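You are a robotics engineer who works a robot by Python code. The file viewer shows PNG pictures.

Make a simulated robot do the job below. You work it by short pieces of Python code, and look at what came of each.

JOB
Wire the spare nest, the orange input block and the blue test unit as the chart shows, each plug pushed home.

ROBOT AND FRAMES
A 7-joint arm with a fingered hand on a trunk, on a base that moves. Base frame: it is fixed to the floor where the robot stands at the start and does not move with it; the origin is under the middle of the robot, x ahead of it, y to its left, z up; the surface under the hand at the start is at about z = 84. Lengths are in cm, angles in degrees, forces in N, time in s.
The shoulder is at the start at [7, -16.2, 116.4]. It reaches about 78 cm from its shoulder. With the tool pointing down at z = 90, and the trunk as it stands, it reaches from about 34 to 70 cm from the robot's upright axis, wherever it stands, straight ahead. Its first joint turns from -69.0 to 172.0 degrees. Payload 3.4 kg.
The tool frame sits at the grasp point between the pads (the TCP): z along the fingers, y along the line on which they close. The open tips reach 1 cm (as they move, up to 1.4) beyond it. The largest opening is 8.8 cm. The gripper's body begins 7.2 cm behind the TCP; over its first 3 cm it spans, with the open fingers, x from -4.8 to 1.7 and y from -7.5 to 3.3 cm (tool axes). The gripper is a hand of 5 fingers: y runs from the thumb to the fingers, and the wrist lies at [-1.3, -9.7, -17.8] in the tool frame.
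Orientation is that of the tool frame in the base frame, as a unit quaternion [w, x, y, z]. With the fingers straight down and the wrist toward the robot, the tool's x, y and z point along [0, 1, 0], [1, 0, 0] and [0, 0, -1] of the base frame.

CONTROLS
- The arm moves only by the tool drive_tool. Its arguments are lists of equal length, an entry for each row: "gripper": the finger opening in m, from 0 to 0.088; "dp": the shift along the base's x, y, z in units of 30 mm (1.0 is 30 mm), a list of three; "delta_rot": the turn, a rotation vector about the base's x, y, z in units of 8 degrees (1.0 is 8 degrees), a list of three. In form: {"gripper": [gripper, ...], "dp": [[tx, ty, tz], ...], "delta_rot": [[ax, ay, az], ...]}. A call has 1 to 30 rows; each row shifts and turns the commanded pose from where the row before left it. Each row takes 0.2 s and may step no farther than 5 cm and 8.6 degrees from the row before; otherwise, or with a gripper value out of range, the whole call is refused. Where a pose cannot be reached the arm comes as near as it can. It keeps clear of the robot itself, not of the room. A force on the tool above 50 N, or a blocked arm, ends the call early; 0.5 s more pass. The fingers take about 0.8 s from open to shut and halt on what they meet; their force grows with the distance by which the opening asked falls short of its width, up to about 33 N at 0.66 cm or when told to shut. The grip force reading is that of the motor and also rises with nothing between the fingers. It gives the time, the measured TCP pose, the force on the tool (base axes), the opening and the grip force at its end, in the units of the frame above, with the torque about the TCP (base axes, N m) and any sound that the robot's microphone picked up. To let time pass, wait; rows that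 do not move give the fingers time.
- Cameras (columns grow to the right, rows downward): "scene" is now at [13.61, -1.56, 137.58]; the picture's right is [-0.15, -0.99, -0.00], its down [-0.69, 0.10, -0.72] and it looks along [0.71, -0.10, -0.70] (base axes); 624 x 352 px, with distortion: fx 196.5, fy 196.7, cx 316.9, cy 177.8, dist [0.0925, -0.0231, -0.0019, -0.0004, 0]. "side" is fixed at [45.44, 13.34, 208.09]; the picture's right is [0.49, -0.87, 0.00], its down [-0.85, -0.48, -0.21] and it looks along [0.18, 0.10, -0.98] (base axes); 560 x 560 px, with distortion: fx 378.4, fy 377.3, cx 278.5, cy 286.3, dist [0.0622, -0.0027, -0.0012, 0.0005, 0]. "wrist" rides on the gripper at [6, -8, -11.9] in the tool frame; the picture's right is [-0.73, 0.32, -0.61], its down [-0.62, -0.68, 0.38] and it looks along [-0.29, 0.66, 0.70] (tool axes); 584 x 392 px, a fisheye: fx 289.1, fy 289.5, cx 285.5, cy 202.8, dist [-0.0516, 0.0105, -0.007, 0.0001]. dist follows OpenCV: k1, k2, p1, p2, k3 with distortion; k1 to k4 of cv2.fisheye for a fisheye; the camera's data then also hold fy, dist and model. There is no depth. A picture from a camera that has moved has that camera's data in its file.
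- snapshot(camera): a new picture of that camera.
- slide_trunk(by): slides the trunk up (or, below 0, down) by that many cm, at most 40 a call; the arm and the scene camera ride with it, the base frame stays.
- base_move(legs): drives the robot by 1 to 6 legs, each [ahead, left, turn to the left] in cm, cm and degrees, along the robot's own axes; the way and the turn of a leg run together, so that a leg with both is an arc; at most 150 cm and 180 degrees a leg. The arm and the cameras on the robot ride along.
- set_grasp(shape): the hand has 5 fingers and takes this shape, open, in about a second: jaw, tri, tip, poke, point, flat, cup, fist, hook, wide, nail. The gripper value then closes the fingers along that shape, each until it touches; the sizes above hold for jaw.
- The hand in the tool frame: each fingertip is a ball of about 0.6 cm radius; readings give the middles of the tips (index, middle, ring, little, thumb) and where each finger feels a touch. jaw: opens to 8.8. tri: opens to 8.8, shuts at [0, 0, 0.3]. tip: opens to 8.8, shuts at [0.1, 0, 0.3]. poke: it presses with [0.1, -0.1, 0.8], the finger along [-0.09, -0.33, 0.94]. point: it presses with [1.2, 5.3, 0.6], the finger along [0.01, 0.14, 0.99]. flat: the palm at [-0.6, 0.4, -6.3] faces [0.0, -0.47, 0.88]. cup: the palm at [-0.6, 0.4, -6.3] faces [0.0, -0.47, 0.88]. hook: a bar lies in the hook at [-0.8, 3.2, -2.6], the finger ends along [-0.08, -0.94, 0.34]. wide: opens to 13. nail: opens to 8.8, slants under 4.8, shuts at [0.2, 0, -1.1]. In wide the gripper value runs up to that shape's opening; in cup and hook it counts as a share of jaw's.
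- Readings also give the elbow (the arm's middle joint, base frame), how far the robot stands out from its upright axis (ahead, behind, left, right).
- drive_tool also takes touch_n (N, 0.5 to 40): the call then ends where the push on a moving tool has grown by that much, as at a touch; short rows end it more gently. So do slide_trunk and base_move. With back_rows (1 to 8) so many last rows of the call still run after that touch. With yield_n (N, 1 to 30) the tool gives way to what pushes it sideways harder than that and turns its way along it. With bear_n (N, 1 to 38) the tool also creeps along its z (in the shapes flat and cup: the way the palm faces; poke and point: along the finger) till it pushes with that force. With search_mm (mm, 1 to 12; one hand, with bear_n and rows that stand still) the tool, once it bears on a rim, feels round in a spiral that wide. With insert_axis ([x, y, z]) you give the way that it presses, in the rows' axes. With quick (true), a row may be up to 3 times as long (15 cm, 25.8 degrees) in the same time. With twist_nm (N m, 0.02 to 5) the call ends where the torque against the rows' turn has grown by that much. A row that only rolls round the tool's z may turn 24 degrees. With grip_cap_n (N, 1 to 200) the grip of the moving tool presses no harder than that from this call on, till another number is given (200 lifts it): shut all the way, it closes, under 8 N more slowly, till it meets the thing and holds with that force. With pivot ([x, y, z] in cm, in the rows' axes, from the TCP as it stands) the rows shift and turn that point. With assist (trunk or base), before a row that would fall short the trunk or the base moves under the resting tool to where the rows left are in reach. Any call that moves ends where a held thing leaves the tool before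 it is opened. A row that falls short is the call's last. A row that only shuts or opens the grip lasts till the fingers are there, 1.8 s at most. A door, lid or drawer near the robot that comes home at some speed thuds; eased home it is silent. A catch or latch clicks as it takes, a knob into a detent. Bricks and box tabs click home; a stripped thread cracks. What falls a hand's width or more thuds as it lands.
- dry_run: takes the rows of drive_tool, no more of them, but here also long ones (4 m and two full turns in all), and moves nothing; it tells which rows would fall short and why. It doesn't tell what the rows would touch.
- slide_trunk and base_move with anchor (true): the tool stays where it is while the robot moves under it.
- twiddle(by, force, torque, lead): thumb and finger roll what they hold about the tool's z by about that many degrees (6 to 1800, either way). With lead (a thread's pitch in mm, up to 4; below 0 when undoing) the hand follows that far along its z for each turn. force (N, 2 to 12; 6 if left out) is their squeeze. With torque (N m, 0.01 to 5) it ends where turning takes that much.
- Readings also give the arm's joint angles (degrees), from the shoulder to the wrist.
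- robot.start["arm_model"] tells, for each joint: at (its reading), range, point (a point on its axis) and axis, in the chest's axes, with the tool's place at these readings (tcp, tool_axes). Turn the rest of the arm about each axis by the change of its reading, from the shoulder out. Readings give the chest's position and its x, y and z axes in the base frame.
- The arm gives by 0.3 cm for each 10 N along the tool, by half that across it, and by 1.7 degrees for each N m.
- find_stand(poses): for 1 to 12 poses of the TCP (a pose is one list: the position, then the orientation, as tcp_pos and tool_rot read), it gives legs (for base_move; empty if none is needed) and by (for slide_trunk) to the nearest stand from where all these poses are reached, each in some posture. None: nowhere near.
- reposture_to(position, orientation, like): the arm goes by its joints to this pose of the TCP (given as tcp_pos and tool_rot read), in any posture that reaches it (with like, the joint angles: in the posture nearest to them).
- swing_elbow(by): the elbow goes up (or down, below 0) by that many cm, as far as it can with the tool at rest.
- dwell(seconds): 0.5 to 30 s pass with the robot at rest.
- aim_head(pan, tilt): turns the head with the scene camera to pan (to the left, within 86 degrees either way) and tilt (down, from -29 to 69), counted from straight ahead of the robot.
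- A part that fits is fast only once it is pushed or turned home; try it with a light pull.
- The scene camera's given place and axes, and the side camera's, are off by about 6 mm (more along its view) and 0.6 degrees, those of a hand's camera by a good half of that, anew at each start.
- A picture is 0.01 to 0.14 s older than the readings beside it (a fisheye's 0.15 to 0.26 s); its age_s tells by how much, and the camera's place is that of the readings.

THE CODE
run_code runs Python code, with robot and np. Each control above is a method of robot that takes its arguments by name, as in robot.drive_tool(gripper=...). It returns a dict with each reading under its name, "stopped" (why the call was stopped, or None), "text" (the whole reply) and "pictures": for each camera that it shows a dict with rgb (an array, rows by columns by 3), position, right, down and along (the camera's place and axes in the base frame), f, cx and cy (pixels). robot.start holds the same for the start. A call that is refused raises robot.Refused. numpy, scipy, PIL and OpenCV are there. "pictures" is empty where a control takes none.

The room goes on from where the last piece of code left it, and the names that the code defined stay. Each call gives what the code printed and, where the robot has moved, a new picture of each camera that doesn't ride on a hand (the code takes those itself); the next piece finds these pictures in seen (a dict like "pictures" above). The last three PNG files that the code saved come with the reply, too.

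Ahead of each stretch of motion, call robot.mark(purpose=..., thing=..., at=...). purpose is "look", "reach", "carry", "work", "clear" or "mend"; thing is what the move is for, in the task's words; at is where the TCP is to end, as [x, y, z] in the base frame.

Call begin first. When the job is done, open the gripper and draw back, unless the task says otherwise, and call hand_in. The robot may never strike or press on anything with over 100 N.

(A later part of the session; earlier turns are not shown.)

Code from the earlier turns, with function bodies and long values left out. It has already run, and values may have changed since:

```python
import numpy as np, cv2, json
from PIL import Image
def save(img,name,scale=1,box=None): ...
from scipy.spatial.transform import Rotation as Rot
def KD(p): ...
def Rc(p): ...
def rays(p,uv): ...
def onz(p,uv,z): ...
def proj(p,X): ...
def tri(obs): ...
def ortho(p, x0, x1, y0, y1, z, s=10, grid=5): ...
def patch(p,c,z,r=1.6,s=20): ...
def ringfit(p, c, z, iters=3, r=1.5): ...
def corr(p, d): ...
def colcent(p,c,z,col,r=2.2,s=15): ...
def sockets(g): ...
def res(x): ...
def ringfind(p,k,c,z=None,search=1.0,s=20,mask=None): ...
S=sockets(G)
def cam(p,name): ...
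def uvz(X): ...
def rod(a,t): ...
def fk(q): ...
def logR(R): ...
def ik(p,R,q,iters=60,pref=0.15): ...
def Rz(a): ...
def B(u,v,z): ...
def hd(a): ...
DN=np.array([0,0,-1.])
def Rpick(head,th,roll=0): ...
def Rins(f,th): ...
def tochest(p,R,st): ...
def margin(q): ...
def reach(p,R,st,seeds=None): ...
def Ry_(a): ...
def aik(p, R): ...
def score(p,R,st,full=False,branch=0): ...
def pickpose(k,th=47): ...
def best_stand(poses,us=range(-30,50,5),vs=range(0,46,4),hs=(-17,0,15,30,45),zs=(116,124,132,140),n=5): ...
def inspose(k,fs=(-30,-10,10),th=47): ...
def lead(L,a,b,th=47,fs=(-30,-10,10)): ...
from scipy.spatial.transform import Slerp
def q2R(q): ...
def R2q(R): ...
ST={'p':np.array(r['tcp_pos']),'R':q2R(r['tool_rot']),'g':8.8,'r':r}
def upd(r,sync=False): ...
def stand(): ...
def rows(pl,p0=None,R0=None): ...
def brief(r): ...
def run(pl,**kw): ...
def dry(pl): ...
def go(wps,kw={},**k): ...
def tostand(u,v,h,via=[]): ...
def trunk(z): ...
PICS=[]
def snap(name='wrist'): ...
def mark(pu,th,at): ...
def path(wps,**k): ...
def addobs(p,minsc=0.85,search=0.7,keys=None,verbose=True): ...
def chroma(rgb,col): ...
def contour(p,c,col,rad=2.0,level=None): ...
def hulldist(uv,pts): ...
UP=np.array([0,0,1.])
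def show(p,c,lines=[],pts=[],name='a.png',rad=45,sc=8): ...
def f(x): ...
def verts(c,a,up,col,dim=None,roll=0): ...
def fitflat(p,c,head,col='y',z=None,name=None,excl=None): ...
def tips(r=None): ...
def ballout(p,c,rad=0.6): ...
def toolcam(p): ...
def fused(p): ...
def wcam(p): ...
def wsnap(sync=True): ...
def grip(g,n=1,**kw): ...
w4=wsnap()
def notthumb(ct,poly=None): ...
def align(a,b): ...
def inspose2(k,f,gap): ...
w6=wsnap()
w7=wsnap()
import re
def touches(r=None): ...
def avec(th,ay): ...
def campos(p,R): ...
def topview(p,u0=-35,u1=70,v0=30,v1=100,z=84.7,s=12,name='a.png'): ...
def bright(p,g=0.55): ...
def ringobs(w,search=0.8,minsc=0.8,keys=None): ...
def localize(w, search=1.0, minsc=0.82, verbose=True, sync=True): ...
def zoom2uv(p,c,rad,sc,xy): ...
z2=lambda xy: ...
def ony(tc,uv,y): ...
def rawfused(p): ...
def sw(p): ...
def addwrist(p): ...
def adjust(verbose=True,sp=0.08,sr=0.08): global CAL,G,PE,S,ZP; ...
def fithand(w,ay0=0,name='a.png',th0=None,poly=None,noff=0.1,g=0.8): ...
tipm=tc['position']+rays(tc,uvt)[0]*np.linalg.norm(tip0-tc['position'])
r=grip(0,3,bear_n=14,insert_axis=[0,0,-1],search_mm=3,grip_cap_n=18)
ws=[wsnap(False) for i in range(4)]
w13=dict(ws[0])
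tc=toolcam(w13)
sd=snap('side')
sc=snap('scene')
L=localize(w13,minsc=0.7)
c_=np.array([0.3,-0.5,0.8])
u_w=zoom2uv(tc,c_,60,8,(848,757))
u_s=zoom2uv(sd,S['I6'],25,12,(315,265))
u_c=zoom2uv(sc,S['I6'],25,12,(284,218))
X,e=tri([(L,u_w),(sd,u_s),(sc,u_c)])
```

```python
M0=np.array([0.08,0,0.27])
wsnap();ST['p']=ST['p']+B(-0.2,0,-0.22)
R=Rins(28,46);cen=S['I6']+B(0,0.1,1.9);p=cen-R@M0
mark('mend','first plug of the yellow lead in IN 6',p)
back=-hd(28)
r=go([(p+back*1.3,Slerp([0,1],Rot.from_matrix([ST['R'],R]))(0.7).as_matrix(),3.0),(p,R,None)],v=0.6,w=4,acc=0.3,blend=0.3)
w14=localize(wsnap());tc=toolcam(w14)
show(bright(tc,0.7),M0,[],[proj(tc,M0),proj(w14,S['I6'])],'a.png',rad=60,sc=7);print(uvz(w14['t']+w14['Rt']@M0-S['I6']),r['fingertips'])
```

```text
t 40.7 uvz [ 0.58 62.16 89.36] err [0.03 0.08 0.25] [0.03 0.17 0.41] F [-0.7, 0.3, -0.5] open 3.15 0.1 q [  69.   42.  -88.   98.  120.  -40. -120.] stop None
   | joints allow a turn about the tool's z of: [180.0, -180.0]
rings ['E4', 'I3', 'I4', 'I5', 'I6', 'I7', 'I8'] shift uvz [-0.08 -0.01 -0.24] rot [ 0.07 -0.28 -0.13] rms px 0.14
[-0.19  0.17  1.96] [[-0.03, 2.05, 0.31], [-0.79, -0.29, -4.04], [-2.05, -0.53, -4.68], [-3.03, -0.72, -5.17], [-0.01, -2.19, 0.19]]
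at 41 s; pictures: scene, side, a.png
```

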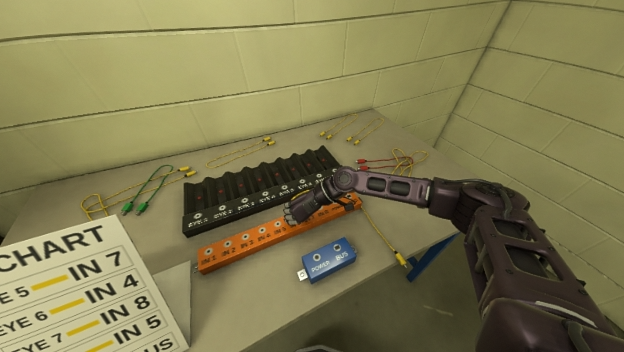

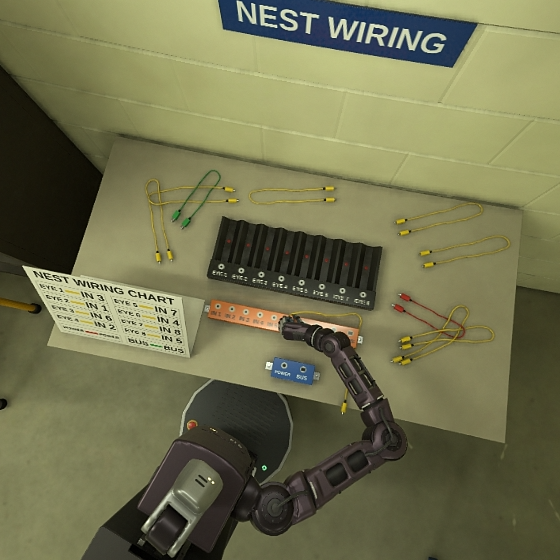

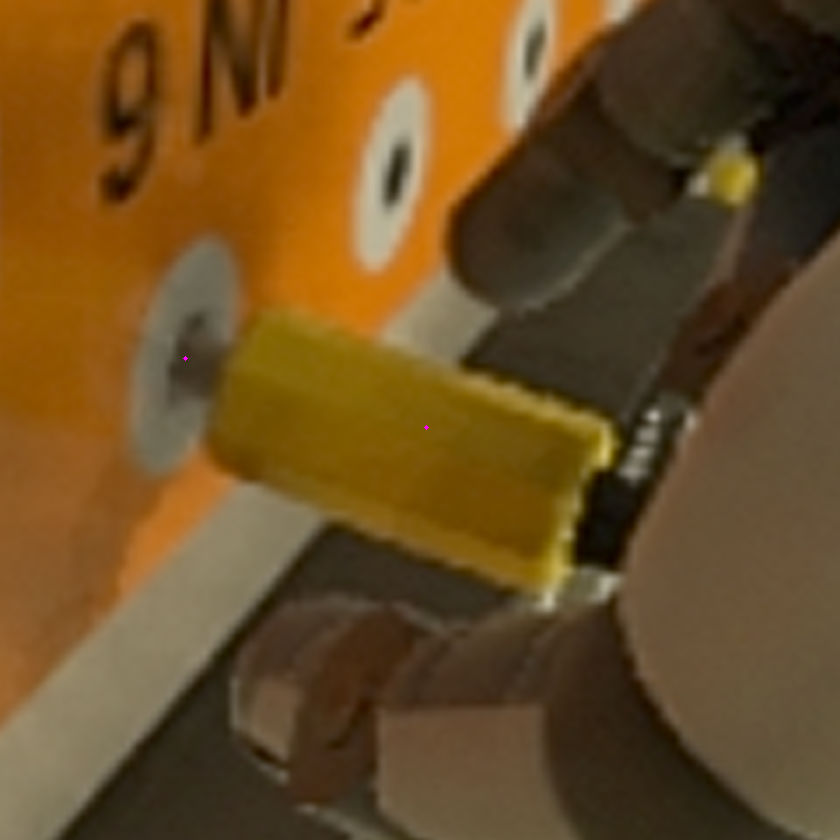

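```python
mark('work','first plug of the yellow lead into IN 6',ST['p']-[0,0,1])
r=grip(0,2,grip_cap_n=16);print(r['fingertips'])
d=DN-hd(28)*0.22
p0=ST['p'].copy()
r=run([(p0+d*s,ST['R'],0) for s in (0.25,0.5,0.7,0.7,0.7)]);print(r['fingertips'],r['torque'])
w15=localize(wsnap(False),sync=False);tc=toolcam(w15)
show(bright(tc,0.7),M0,[],[proj(tc,M0),proj(w15,S['I6'])],'a.png',rad=60,sc=7);print(uvz(w15['t']+w15['Rt']@M0-S['I6']))
```

```text
t 42.6 uvz [ 0.55 62.15 89.38] err [ 0.   -0.1   0.21] [-0.1   0.43  0.03] F [0.0, 1.0, 0.0] open 0.72 7.5 q [  69.   42.  -88.   98.  120.  -40. -120.] stop None
   | mean force: [-0.02, 0.29, 0.14]
   | touch: [[0.22, 0.46, 0.29], -, -, -, [0.12, -0.85, 0.17]]
   | joints allow a turn about the tool's z of: [180.0, -180.0]
[[0.09, 0.66, 0.3], [-0.67, -0.35, -4.46], [-2.05, -0.6, -5.2], [-3.08, -0.67, -5.54], [0.1, -1.32, 0.16]]
t 44.0 uvz [ 0.61 62.37 88.99] err [0.34 0.02 0.52] [ 0.09 -0.04  0.04] F [2.9, 6.8, 5.4] open 0.64 16.0 q [  68.   41.  -88.   97.  120.  -39. -121.] stop None
   | mean force: [2.81, 5.58, 6.0]
   | touch: [[0.23, 0.43, -0.03], [-0.71, 0.01, -2.69], -, -, [-0.03, -0.68, -0.57]]
   | joints allow a turn about the tool's z of: [180.0, -180.0]
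[[0.09, 0.41, 0.31], [-0.67, -0.06, -5.02], [-2.09, -0.43, -5.52], [-3.09, -0.52, -5.89], [-0.25, -0.76, 0.04]] [0.03, 0.03, -0.04]
rings ['E4', 'I3', 'I4', 'I5', 'I7', 'I8'] shift uvz [-0.2  -0.08 -0.26] rot [ 0.02 -0.01 -0.06] rms px 0.04
[-0.3   0.41  1.47]
at 44 s; pictures: scene, side, a.png
```

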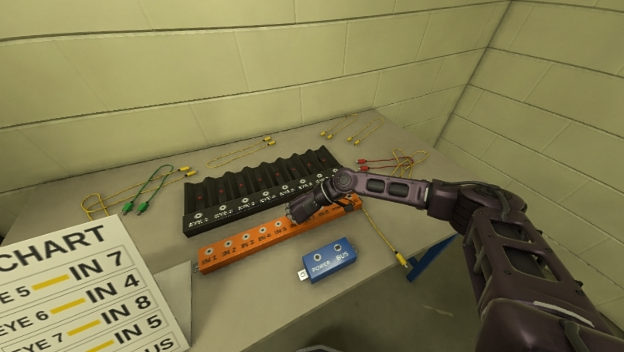

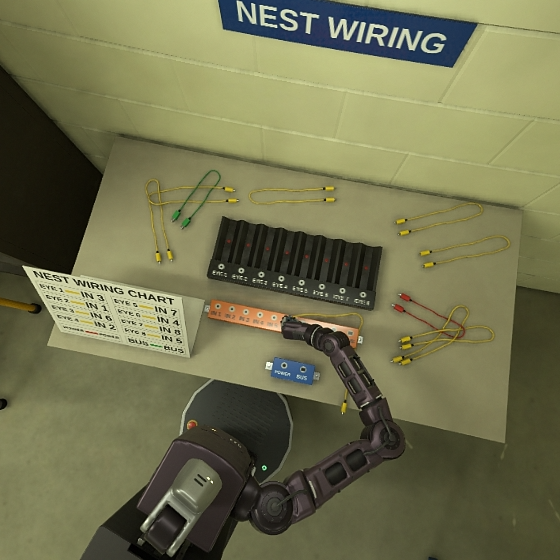

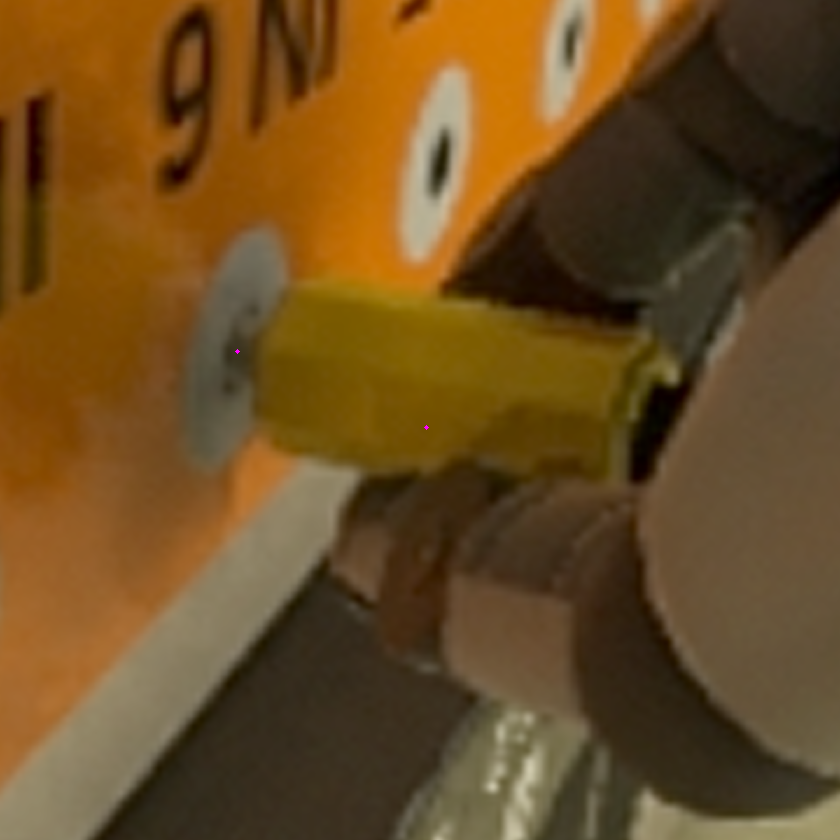

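```python
print(uvz(ST['p']+ST['R']@M0-S['I6']))   # commanded pose, unloaded
R=ST['R'];cen=S['I6']+B(0,0.2,4.0);p=cen-R@M0
mark('mend','first plug of the yellow lead in IN 6',p)
pa=ST['p']+[0,0,0.5]
r=run([(pa,R,2.2),(pa+(p-pa)*0.1,R,2.2),(pa+(p-pa)*0.5,R,2.2),(pa+(p-pa)*0.85,R,2.2),(p,R,2.2)])
w16=localize(wsnap());tc=toolcam(w16)
show(bright(tc,0.7),M0+[0.7,0,0.7],[],[proj(tc,M0),proj(w16,S['I6']+np.outer([0,0.4,3.1,4.1],UP))],'a.png',rad=60,sc=7);print(uvz(w16['t']+w16['Rt']@M0-S['I6']),r['fingertips'])
```

```text
[-0.12  0.03  1.26]
t 45.5 uvz [ 0.84 62.34 91.49] err [ 0.19 -0.15  0.28] [-0.26  0.25 -0.07] F [0.0, 0.1, -0.1] open 2.25 0.0 q [  72.   42.  -88.   99.  120.  -40. -118.] stop None
   | joints allow a turn about the tool's z of: [170.0, -180.0]
rings ['E4', 'I2', 'I3', 'I4', 'I5', 'I7', 'I8'] shift uvz [-0.11 -0.1  -0.42] rot [ 0.02 -0.03 -0.04] rms px 0.06
[0.08 0.3  3.81] [[-0.06, 1.73, 0.37], [-0.76, -0.29, -4.0], [-2.14, -0.61, -4.71], [-2.94, -0.75, -5.2], [0.0, -1.74, 0.29]]
at 45 s; pictures: scene, side, a.png
```

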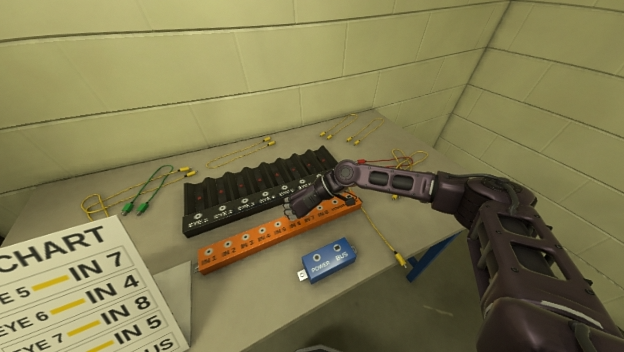

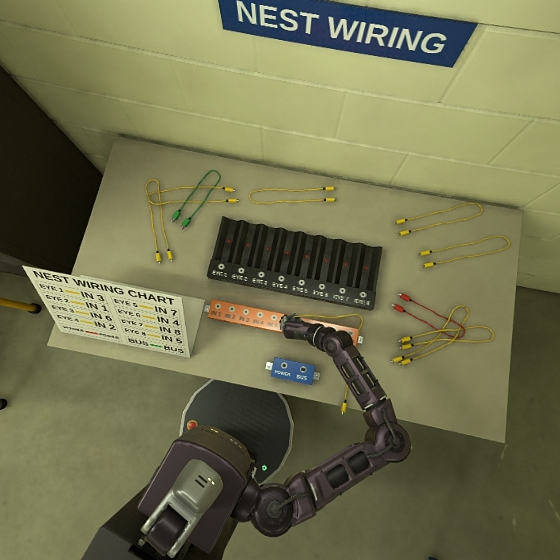

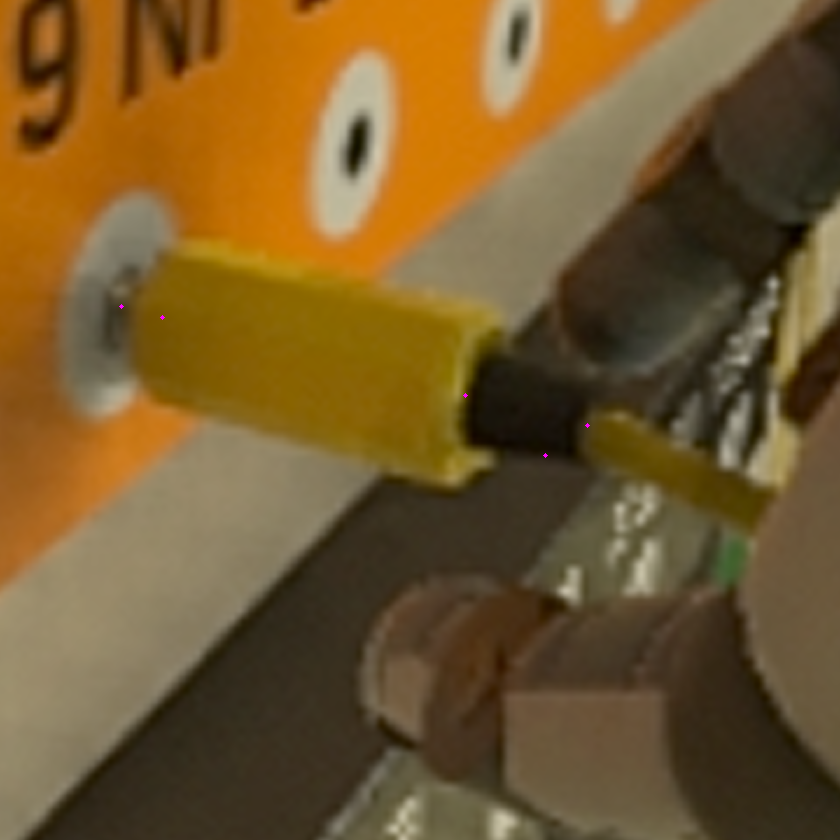

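```python
R=ST['R'];p=S['I6']+B(0,-0.03,3.9)-R@M0
mark('work','first plug of the yellow lead into IN 6',p-[0,0,0.6])
r=run([((ST['p']+p)/2,R,2.2),(p,R,2.2),(p,R,0),(p,R,0),(p,R,0)],grip_cap_n=8);print(r['fingertips'])
w17=localize(wsnap());tc=toolcam(w17)
show(bright(tc,0.7),M0+[0.7,0,0.7],[],[proj(tc,M0),proj(w17,S['I6']+np.outer([0,0.4,3.1,4.1],UP))],'a.png',rad=60,sc=7);print(uvz(w17['t']+w17['Rt']@M0-S['I6']))
```

```text
t 47.7 uvz [ 0.77 62.01 91.45] err [ 0.07 -0.11  0.34] [ 0.    0.2  -0.07] F [0.6, 0.0, 0.1] open 0.0 3.4 q [  72.   43.  -88.  100.  120.  -40. -117.] stop None
   | mean force: [0.28, 0.06, 0.7]
   | touch: [[0.43, -0.07, 0.01], -, -, -, [0.23, -0.47, -0.23]]
   | joints allow a turn about the tool's z of: [170.0, -180.0]
[[0.1, 0.36, 0.3], [-0.72, -0.34, -4.4], [-2.08, -0.47, -5.12], [-3.02, -0.71, -5.49], [0.01, -0.8, 0.28]]
rings ['E3', 'E4', 'I2', 'I3', 'I4', 'I5', 'I7', 'I8'] shift uvz [-0.17 -0.07 -0.15] rot [ 0.04 -0.06  0.08] rms px 0.05
[-0.09  0.02  4.09]
at 48 s; pictures: scene, side, a.png
```

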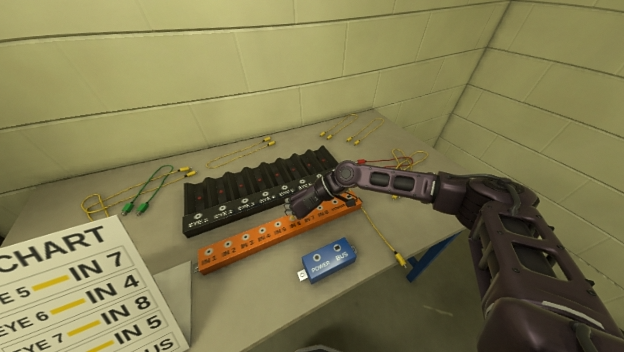

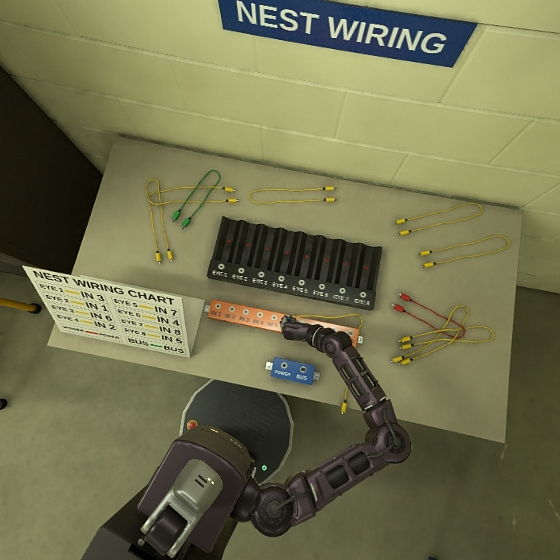

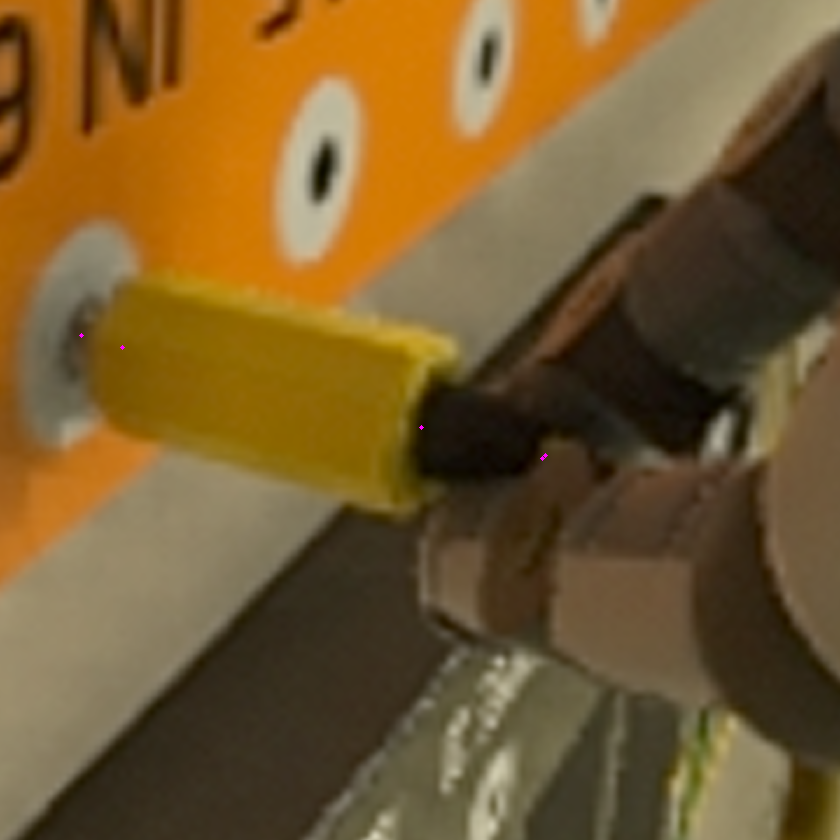

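```python
R=ST['R'];p=ST['p']-hd(28)*0.38-hd(118)*0.1
r=run([(p,R,0),(p-[0,0,0.15],R,0)]);print(r['fingertips'])
r=grip(0,8,bear_n=10,insert_axis=[0,0,-1]);print(r['fingertips'],r['torque'])
w18=localize(wsnap());tc=toolcam(w18)
show(bright(tc,0.7),M0+[0.7,0,0.7],[],[proj(tc,M0),proj(w18,S['I6']+np.outer([0,0.4,3.1,4.1],UP))],'a.png',rad=60,sc=7);print(uvz(w18['t']+w18['Rt']@M0-S['I6']))
```

```text
t 48.6 uvz [ 1.03 61.8  91.41] err [ 0.12 -0.18  0.25] [ 0.12 -0.03 -0.12] F [0.3, 1.4, 3.8] open 0.0 7.6 q [  72.   44.  -88.  101.  120.  -40. -118.] stop None
   | touch: [[0.41, 0.13, 0.13], -, -, -, [0.23, -0.4, -0.25]]
   | joints allow a turn about the tool's z of: [170.0, -180.0]
[[0.23, 0.29, 0.32], [-0.7, -0.17, -4.71], [-2.08, -0.39, -5.26], [-3.15, -0.48, -5.7], [0.02, -0.56, 0.13]]
t 50.5 uvz [ 1.06 61.63 91.21] err [-0.04 -0.26  0.05] [ 0.04 -0.23 -0.04] F [-0.1, 2.4, 10.6] open 0.0 8.2 q [  71.   44.  -88.  101.  120.  -40. -118.] stop None
   | mean force: [0.49, 2.04, 7.95]
   | touch: [[0.41, 0.13, 0.08], -, -, -, [0.17, -0.35, -0.27]]
   | joints allow a turn about the tool's z of: [180.0, -180.0]
[[0.23, 0.14, 0.26], [-0.76, -0.26, -4.89], [-2.1, -0.4, -5.4], [-3.1, -0.43, -5.91], [-0.12, -0.54, 0.2]] [0.02, 0.08, 0.02]
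rings ['E3', 'E4', 'I2', 'I3', 'I4', 'I5', 'I7', 'I8'] shift uvz [-0.2  -0.01 -0.14] rot [ 0.12  0.   -0.02] rms px 0.06
[ 0.14 -0.41  3.83]
at 51 s; pictures: scene, side, a.png
```

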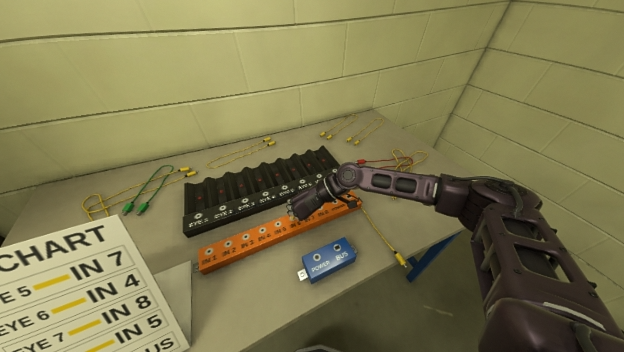

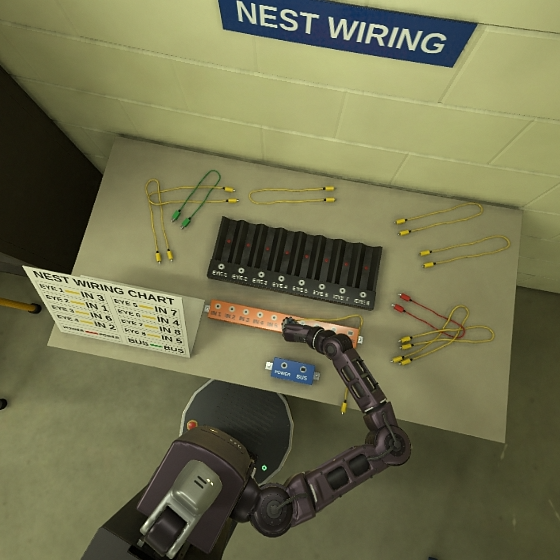

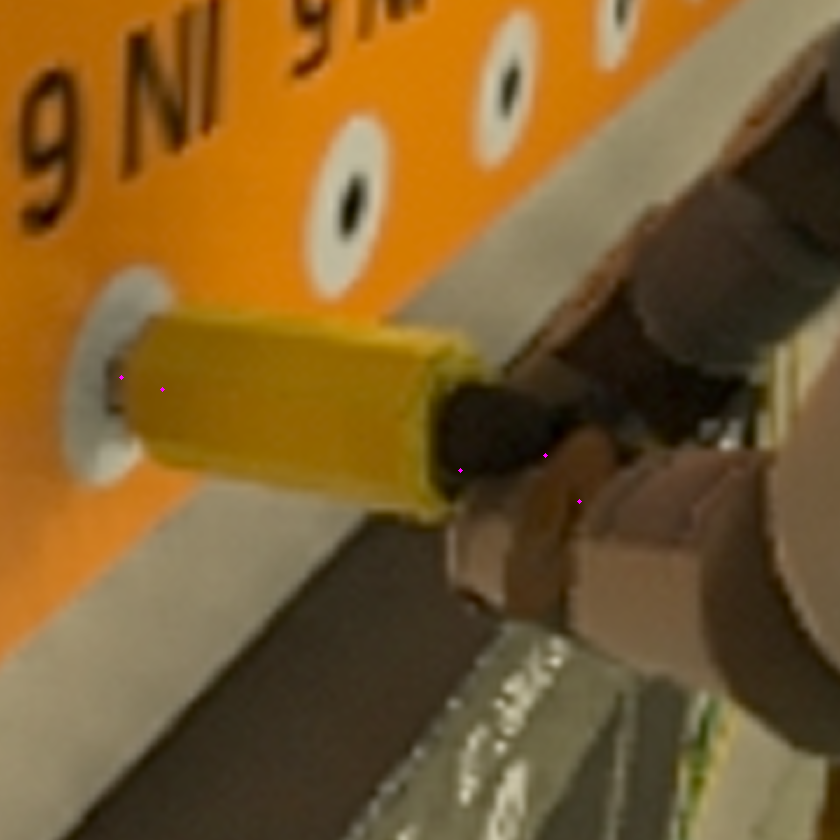

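```python
R=ST['R'];p0=ST['p'].copy();dv=B(-0.22,0.33,0)
r=run([(p0+dv*s,R,0) for s in (0.25,0.5,0.75,1,1,1,1,1)],bear_n=15,insert_axis=[0,0,-1]);print(r['fingertips'],r['torque'])
w19=localize(wsnap());tc=toolcam(w19)
show(bright(tc,0.7),M0+[0.7,0,0.7],[],[proj(tc,M0),proj(w19,S['I6']+np.outer([0,0.4,2.7,3.1,4.1],UP))],'a.png',rad=60,sc=7);print(uvz(w19['t']+w19['Rt']@M0-S['I6']))
```

```text
t 52.3 uvz [ 0.84 61.7  91.18] err [-0.15 -0.33  0.13] [ 0.07 -0.09  0.17] F [-0.4, 2.6, 14.3] open 0.0 8.1 q [  71.   43.  -88.  100.  120.  -40. -118.] stop None
   | mean force: [-0.34, 1.56, 14.19]
   | touch: [[0.53, -0.09, 0.17], -, -, -, -]
   | joints allow a turn about the tool's z of: [180.0, -180.0]
[[0.29, 0.0, 0.3], [-0.76, -0.26, -4.89], [-2.22, -0.43, -5.49], [-3.1, -0.43, -5.91], [-0.12, -0.39, 0.21]] [0.01, 0.04, 0.0]
rings ['E3', 'E4', 'I2', 'I3', 'I4', 'I5', 'I7', 'I8'] shift uvz [-0.26  0.09 -0.22] rot [ 0.05 -0.02 -0.09] rms px 0.07
[-0.11 -0.2   3.74]
at 52 s; pictures: scene, side, a.png
```

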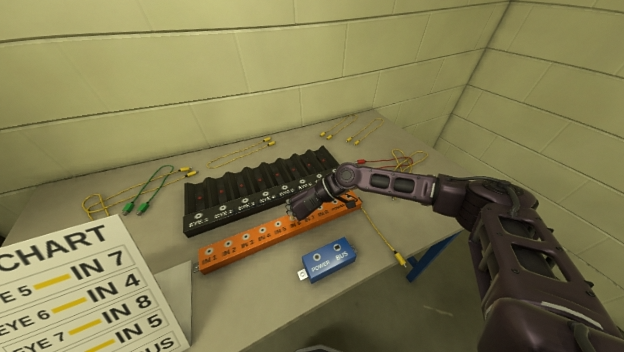

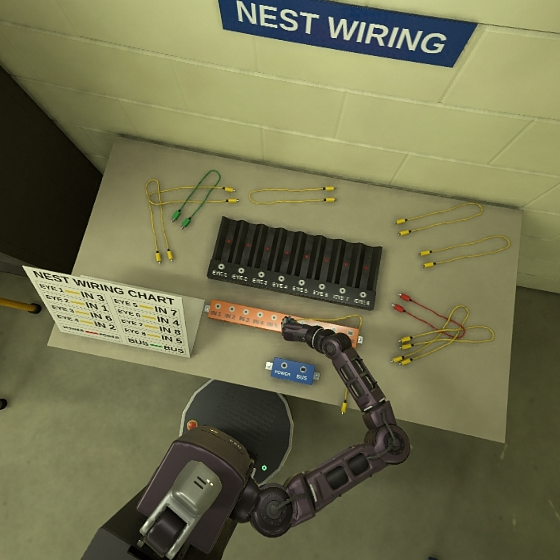

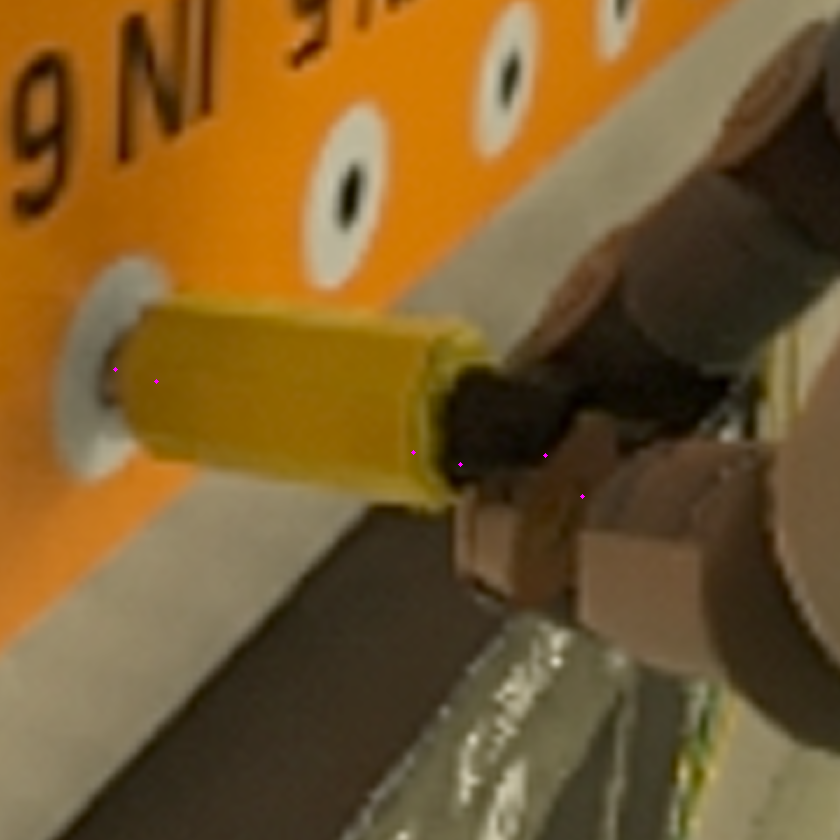

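```python
def recam(w):
    for p in PICS:
        if p['rgb'] is w['rgb']: return wcam(p)
for nm,w in (('w7',w7),('w6',w6),('w4',w4)):
    q=recam(w);L=localize(q,sync=False)
    for lab,qq in (('fused',q),('rings',L)):
        C3,h3,e=fitflat(qq,B(28.1,48.2,84.63),95,excl=notthumb);print(nm,lab,uvz(qq['t']),uvz(C3),round(h3,1),'tool',qq['Rt'].T@(C3-qq['t']))
ims=[]
for w in (w16,w17,w19):
    tc=toolcam(w);ims.append(show(bright(tc,0.6),M0+[0.45,0,0.45],[],[],None,rad=24,sc=10))
Image.fromarray(np.hstack(ims)).save('a.png')
```

```text
rings ['E6', 'E7', 'E8', 'I5', 'I6', 'I7', 'I8', 'IP', 'IB', 'TP', 'TB'] shift uvz [-0.06  0.01 -0.09] rot [-0.01 -0.01  0.  ] rms px 0.06
w7 fused [28.3  48.29 84.98] [28.04 48.18 84.63] 96.0 tool [ 0.01 -0.08  0.44]
w7 rings [28.23 48.3  84.89] [28.01 48.13 84.63] 96.1 tool [ 0.04 -0.14  0.35]
rings ['E6', 'E7', 'E8', 'I5', 'I6', 'I7', 'I8', 'IP', 'IB', 'TP', 'TB'] shift uvz [-0.07  0.04 -0.04] rot [-0.01 -0.02  0.03] rms px 0.07
w6 fused [28.33 48.29 84.95] [28.09 48.04 84.63] 96.0 tool [ 0.03 -0.22  0.42]
w6 rings [28.26 48.33 84.91] [28.03 48.05 84.63] 96.1 tool [ 0.05 -0.25  0.38]
rings ['E6', 'E7', 'E8', 'I6', 'I7', 'I8', 'IP', 'IB', 'TP', 'TB'] shift uvz [-0.03 -0.06 -0.13] rot [ 0.02 -0.03  0.03] rms px 0.08
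w4 fused [28.04 48.2  85.11] [27.94 48.18 84.63] 96.7 tool [-0.25 -0.02  0.42]
w4 rings [28.02 48.14 84.98] [27.97 48.04 84.63] 96.7 tool [-0.2  -0.11  0.29]
at 52 s; pictures: a.png
```

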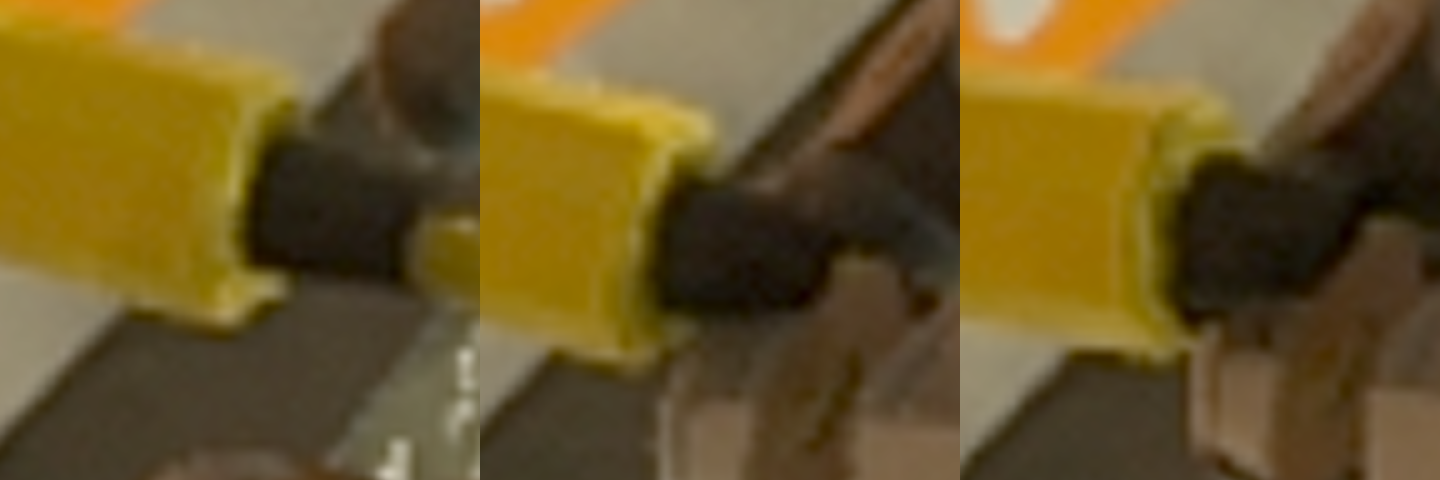

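```python
def relsock(w,k,f,pt=None):
    d=w['t']+w['Rt']@(M0 if pt is None else pt)-S[k];return np.array([d@hd(f),d@hd(f+90),d[2]])
def Fsock(r,f):
    m=re.search(r'mean force: (\[.*?\])',r['text']);F=np.array(eval(m.group(1)) if m else r['wrist_force']);return np.array([F@hd(f),F@hd(f+90),F[2]])
R=Rins(28,46);p=S['I6']-hd(28)*0.17+hd(118)*0.08+[0,0,1.25]-R@M0
mark('mend','first plug of the yellow lead in IN 6',p)
p0=ST['p']+[0,0,-0.35]   # the aim lies below the loaded tool
ST['p']=p0;up=p0+[0,0,0.55]
r=run([(up,R,2.4),(up,R,2.4),(up+(p-up)*0.25,R,2.4),(up+(p-up)*0.6,R,2.4),(up+(p-up)*0.9,R,2.4),(p,R,2.4)])
w20=localize(wsnap());tc=toolcam(w20)
show(bright(tc,0.7),M0,[],[proj(tc,M0),proj(w20,S['I6']+np.outer([0,0.4,3.1,4.1],UP))],'a.png',rad=55,sc=8);print(relsock(w20,'I6',28))
```

```text
t 53.9 uvz [ 1.01 61.99 88.26] err [ 0.26 -0.29 -0.2 ] [-0.19 -0.05 -0.16] F [0.3, 0.5, 0.5] open 2.34 0.0 q [  67.   42.  -87.   98.  119.  -39. -120.] stop None
   | joints allow a turn about the tool's z of: [180.0, -180.0]
rings ['E4', 'I7', 'I8'] shift uvz [-0.12 -0.07 -0.16] rot [-0.01  0.02 -0.03] rms px 0.03
[-0.18 -0.1   0.91]
at 54 s; pictures: scene, side, a.png
```

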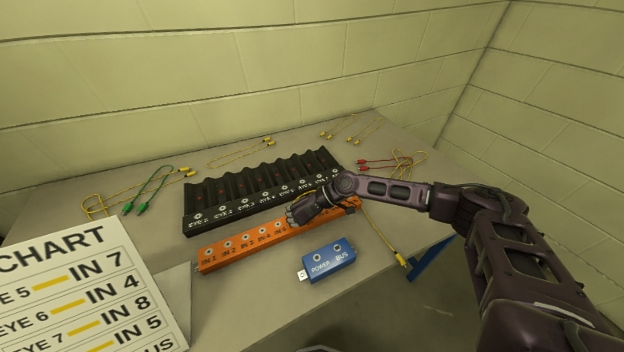

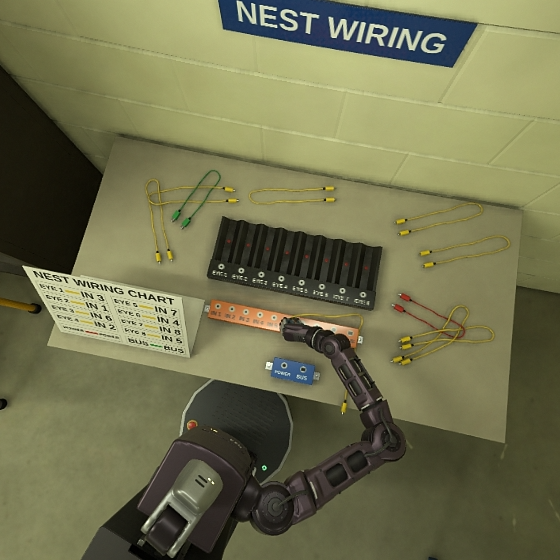

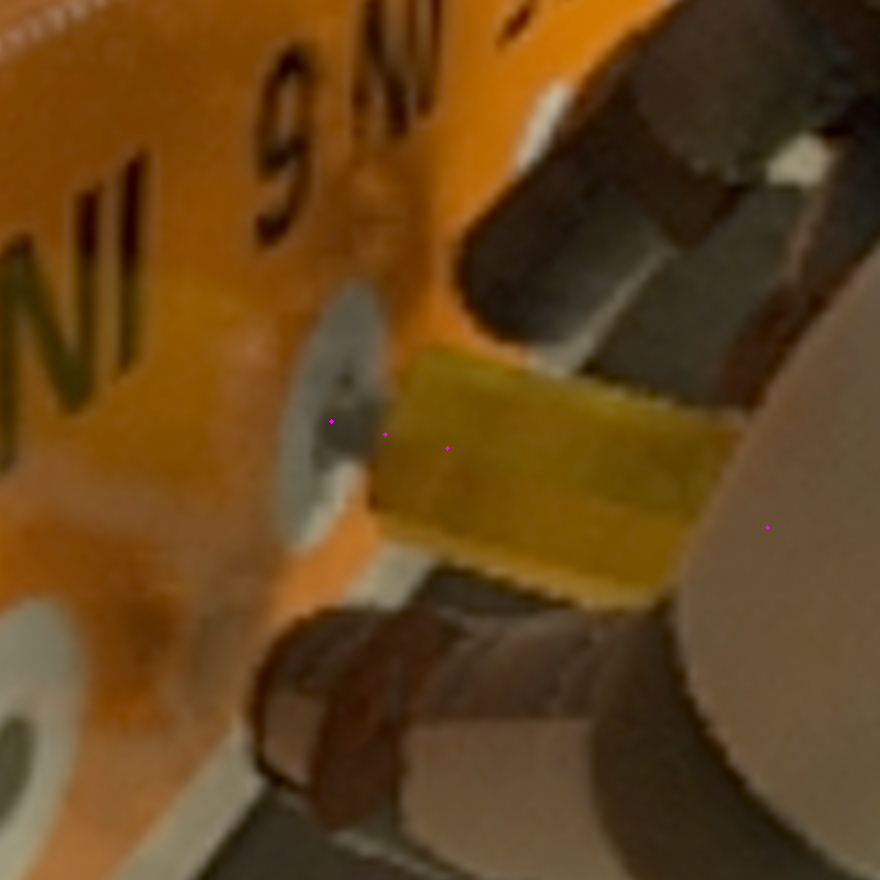

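```python
R=ST['R'];p=S['I6']-hd(28)*0.02+hd(118)*0.05+[0,0,1.6]-R@M0
r=run([((ST['p']+p)/2,R,2.4),(p,R,2.4),(p,R,0),(p,R,0),(p,R,0)],grip_cap_n=10);print(r['fingertips'],Fsock(r,28))
w21=localize(wsnap());tc=toolcam(w21)
show(bright(tc,0.7),M0,[],[proj(tc,M0),proj(w21,S['I6']+np.outer([0,0.4,3.1,4.1],UP))],'a.png',rad=55,sc=8);print(relsock(w21,'I6',28))
```

```text
t 56.7 uvz [ 0.72 62.09 89.12] err [ 0.15 -0.07  0.31] [ 0.03 -0.06  0.03] F [0.5, 0.1, -0.3] open 0.61 6.6 q [  68.   42.  -87.   98.  118.  -39. -119.] stop None
   | mean force: [0.91, 0.88, -0.06]
   | touch: [[0.4, 0.55, 0.33], -, -, -, [0.16, -0.7, 0.11]]
   | joints allow a turn about the tool's z of: [180.0, -180.0]
[[0.06, 0.86, 0.44], [-0.73, -0.21, -4.76], [-2.2, -0.63, -5.24], [-3.15, -0.56, -5.81], [0.06, -1.12, 0.26]] [ 1.27 -0.02 -0.06]
rings ['E4', 'I4', 'I5', 'I7', 'I8'] shift uvz [-0.12 -0.04 -0.31] rot [-0.04 -0.01 -0.06] rms px 0.10
[0.11 0.04 1.57]
at 57 s; pictures: scene, side, a.png
```

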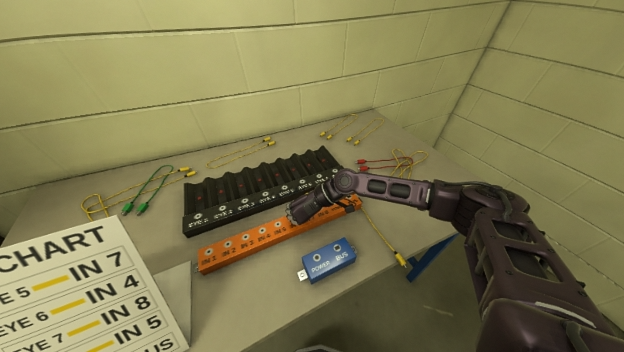

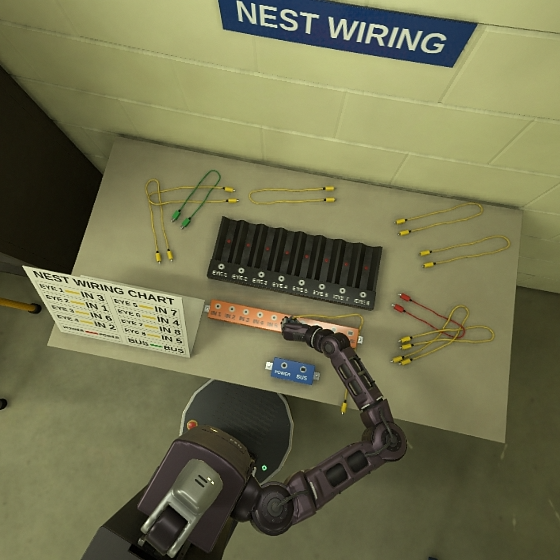

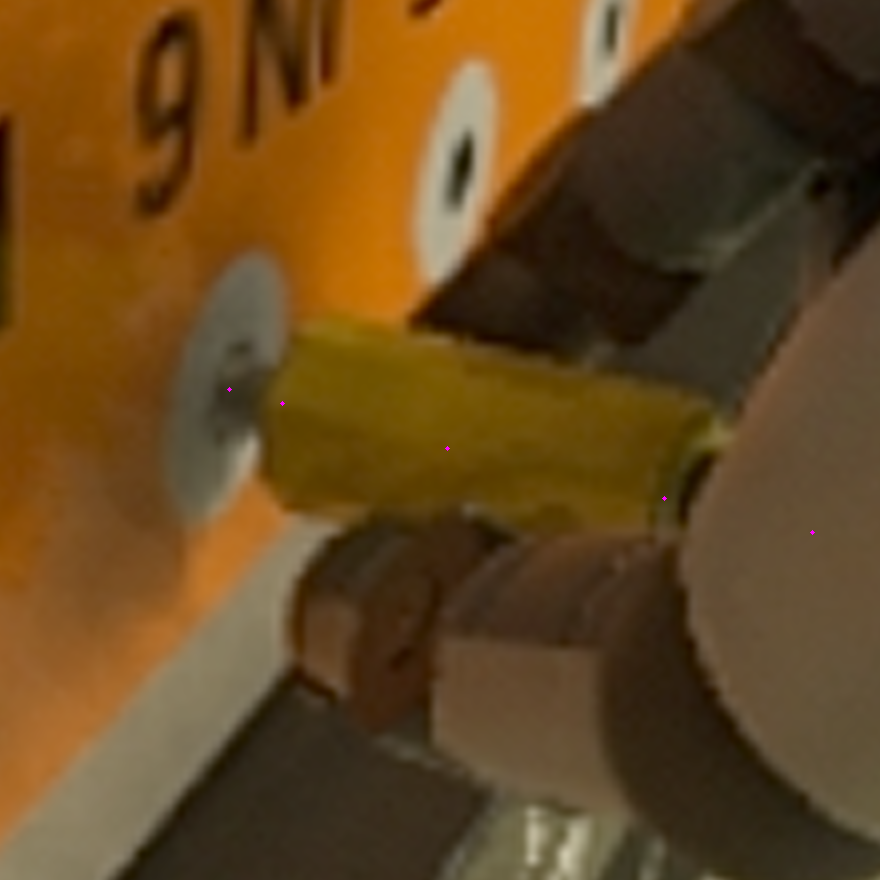

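```python
def pinchinfo(r,th=46):
    t=touches(r);a=avec(th,0);n=np.cross(a,[0,1.,0])*np.sign(th);ft=np.array(r['fingertips'])
    for i,nm in ((0,'index'),(4,'thumb')):
        if t and t[i]: d=np.array(t[i])-ft[i];print('  ',nm,'centre f %.2f y %.2f a %.2f'%((ft[i]-M0)@n,ft[i][1],(ft[i]-M0)@a),'contact-centre f %.2f y %.2f a %.2f'%(d@n,d[1],d@a))
R=ST['R'];p0=ST['p'].copy();p=p0-hd(28)*0.3
r=run([(p0,R,1.7),(p0-hd(28)*0.15,R,1.7),(p,R,1.7),(p,R,0),(p,R,0),(p,R,0)]);pinchinfo(r);print(Fsock(r,28))
w22=localize(wsnap());tc=toolcam(w22)
show(bright(tc,0.7),M0,[],[proj(tc,M0),proj(w22,S['I6']+np.outer([0,0.4,3.1,4.1],UP))],'a.png',rad=55,sc=8);print(relsock(w22,'I6',28))
```

```text
t 60.0 uvz [ 0.89 61.85 88.94] err [ 0.08 -0.17  0.15] [-0.02 -0.01  0.05] F [0.2, 0.4, 0.6] open 1.03 9.7 q [  68.   42.  -87.   99.  118.  -39. -119.] stop None
   | mean force: [-0.08, 0.7, 0.42]
   | touch: [[0.18, 0.65, 0.29], -, -, -, [0.05, -0.65, 0.2]]
   | joints allow a turn about the tool's z of: [180.0, -180.0]
   index centre f -0.11 y 1.02 a 0.07 contact-centre f 0.06 y -0.37 a 0.01
   thumb centre f 0.03 y -1.10 a -0.15 contact-centre f -0.06 y 0.45 a 0.08
[0.44 0.55 0.42]
rings ['E4', 'I5', 'I7', 'I8'] shift uvz [-0.19 -0.   -0.17] rot [ 0.06  0.02 -0.07] rms px 0.20
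[-0.15  0.04  1.63]
at 60 s; pictures: scene, side, a.png
```

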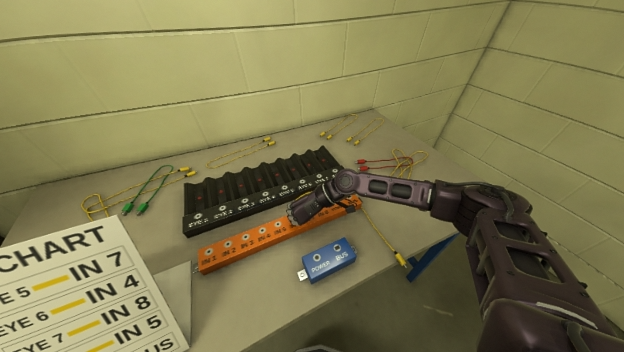

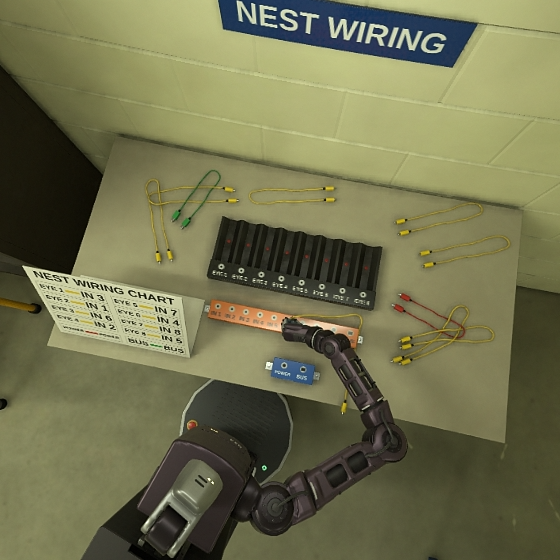

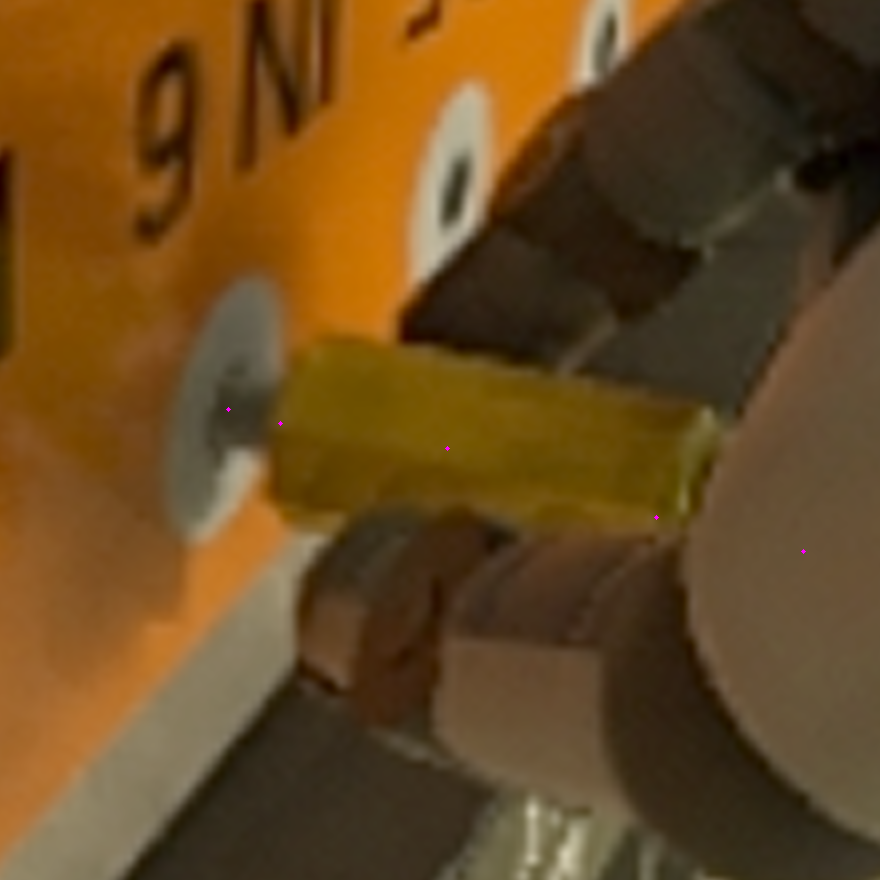

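```python
mark('work','first plug of the yellow lead into IN 6',ST['p']-[0,0,0.7])
R=ST['R'];p0=ST['p'].copy()
r=run([(p0+hd(28)*s,R,0) for s in (0.05,0.1,0.1,0.1,0.1,0.1,0.1,0.1)],bear_n=11,insert_axis=[0,0,-1],grip_cap_n=14);pinchinfo(r);print(Fsock(r,28))
w23=localize(wsnap());tc=toolcam(w23)
show(bright(tc,0.7),M0,[],[proj(tc,M0),proj(w23,S['I6']+np.outer([0,0.4,3.1,4.1],UP))],'a.png',rad=55,sc=8);print(relsock(w23,'I6',28))
```

```text
t 61.9 uvz [ 0.77 61.88 88.56] err [-0.02 -0.15 -0.28] [ 0.07 -0.26 -0.03] F [-0.8, 0.4, 10.9] open 0.96 14.2 q [  67.   42.  -87.   98.  118.  -39. -120.] stop None
   | mean force: [-0.64, 0.05, 8.96]
   | touch: [[0.04, 0.69, 0.31], -, -, -, [-0.18, -0.64, 0.25]]
   | joints allow a turn about the tool's z of: [180.0, -180.0]
   index centre f -0.04 y 1.04 a 0.01 contact-centre f 0.10 y -0.35 a -0.02
   thumb centre f 0.09 y -1.09 a -0.30 contact-centre f 0.07 y 0.45 a 0.10
[-0.42  0.49  8.96]
rings ['E3', 'E4', 'I7', 'I8'] shift uvz [-0.12 -0.12 -0.19] rot [ 0.01 -0.01  0.03] rms px 0.07
[-0.17  0.14  1.21]
at 62 s; pictures: scene, side, a.png
```

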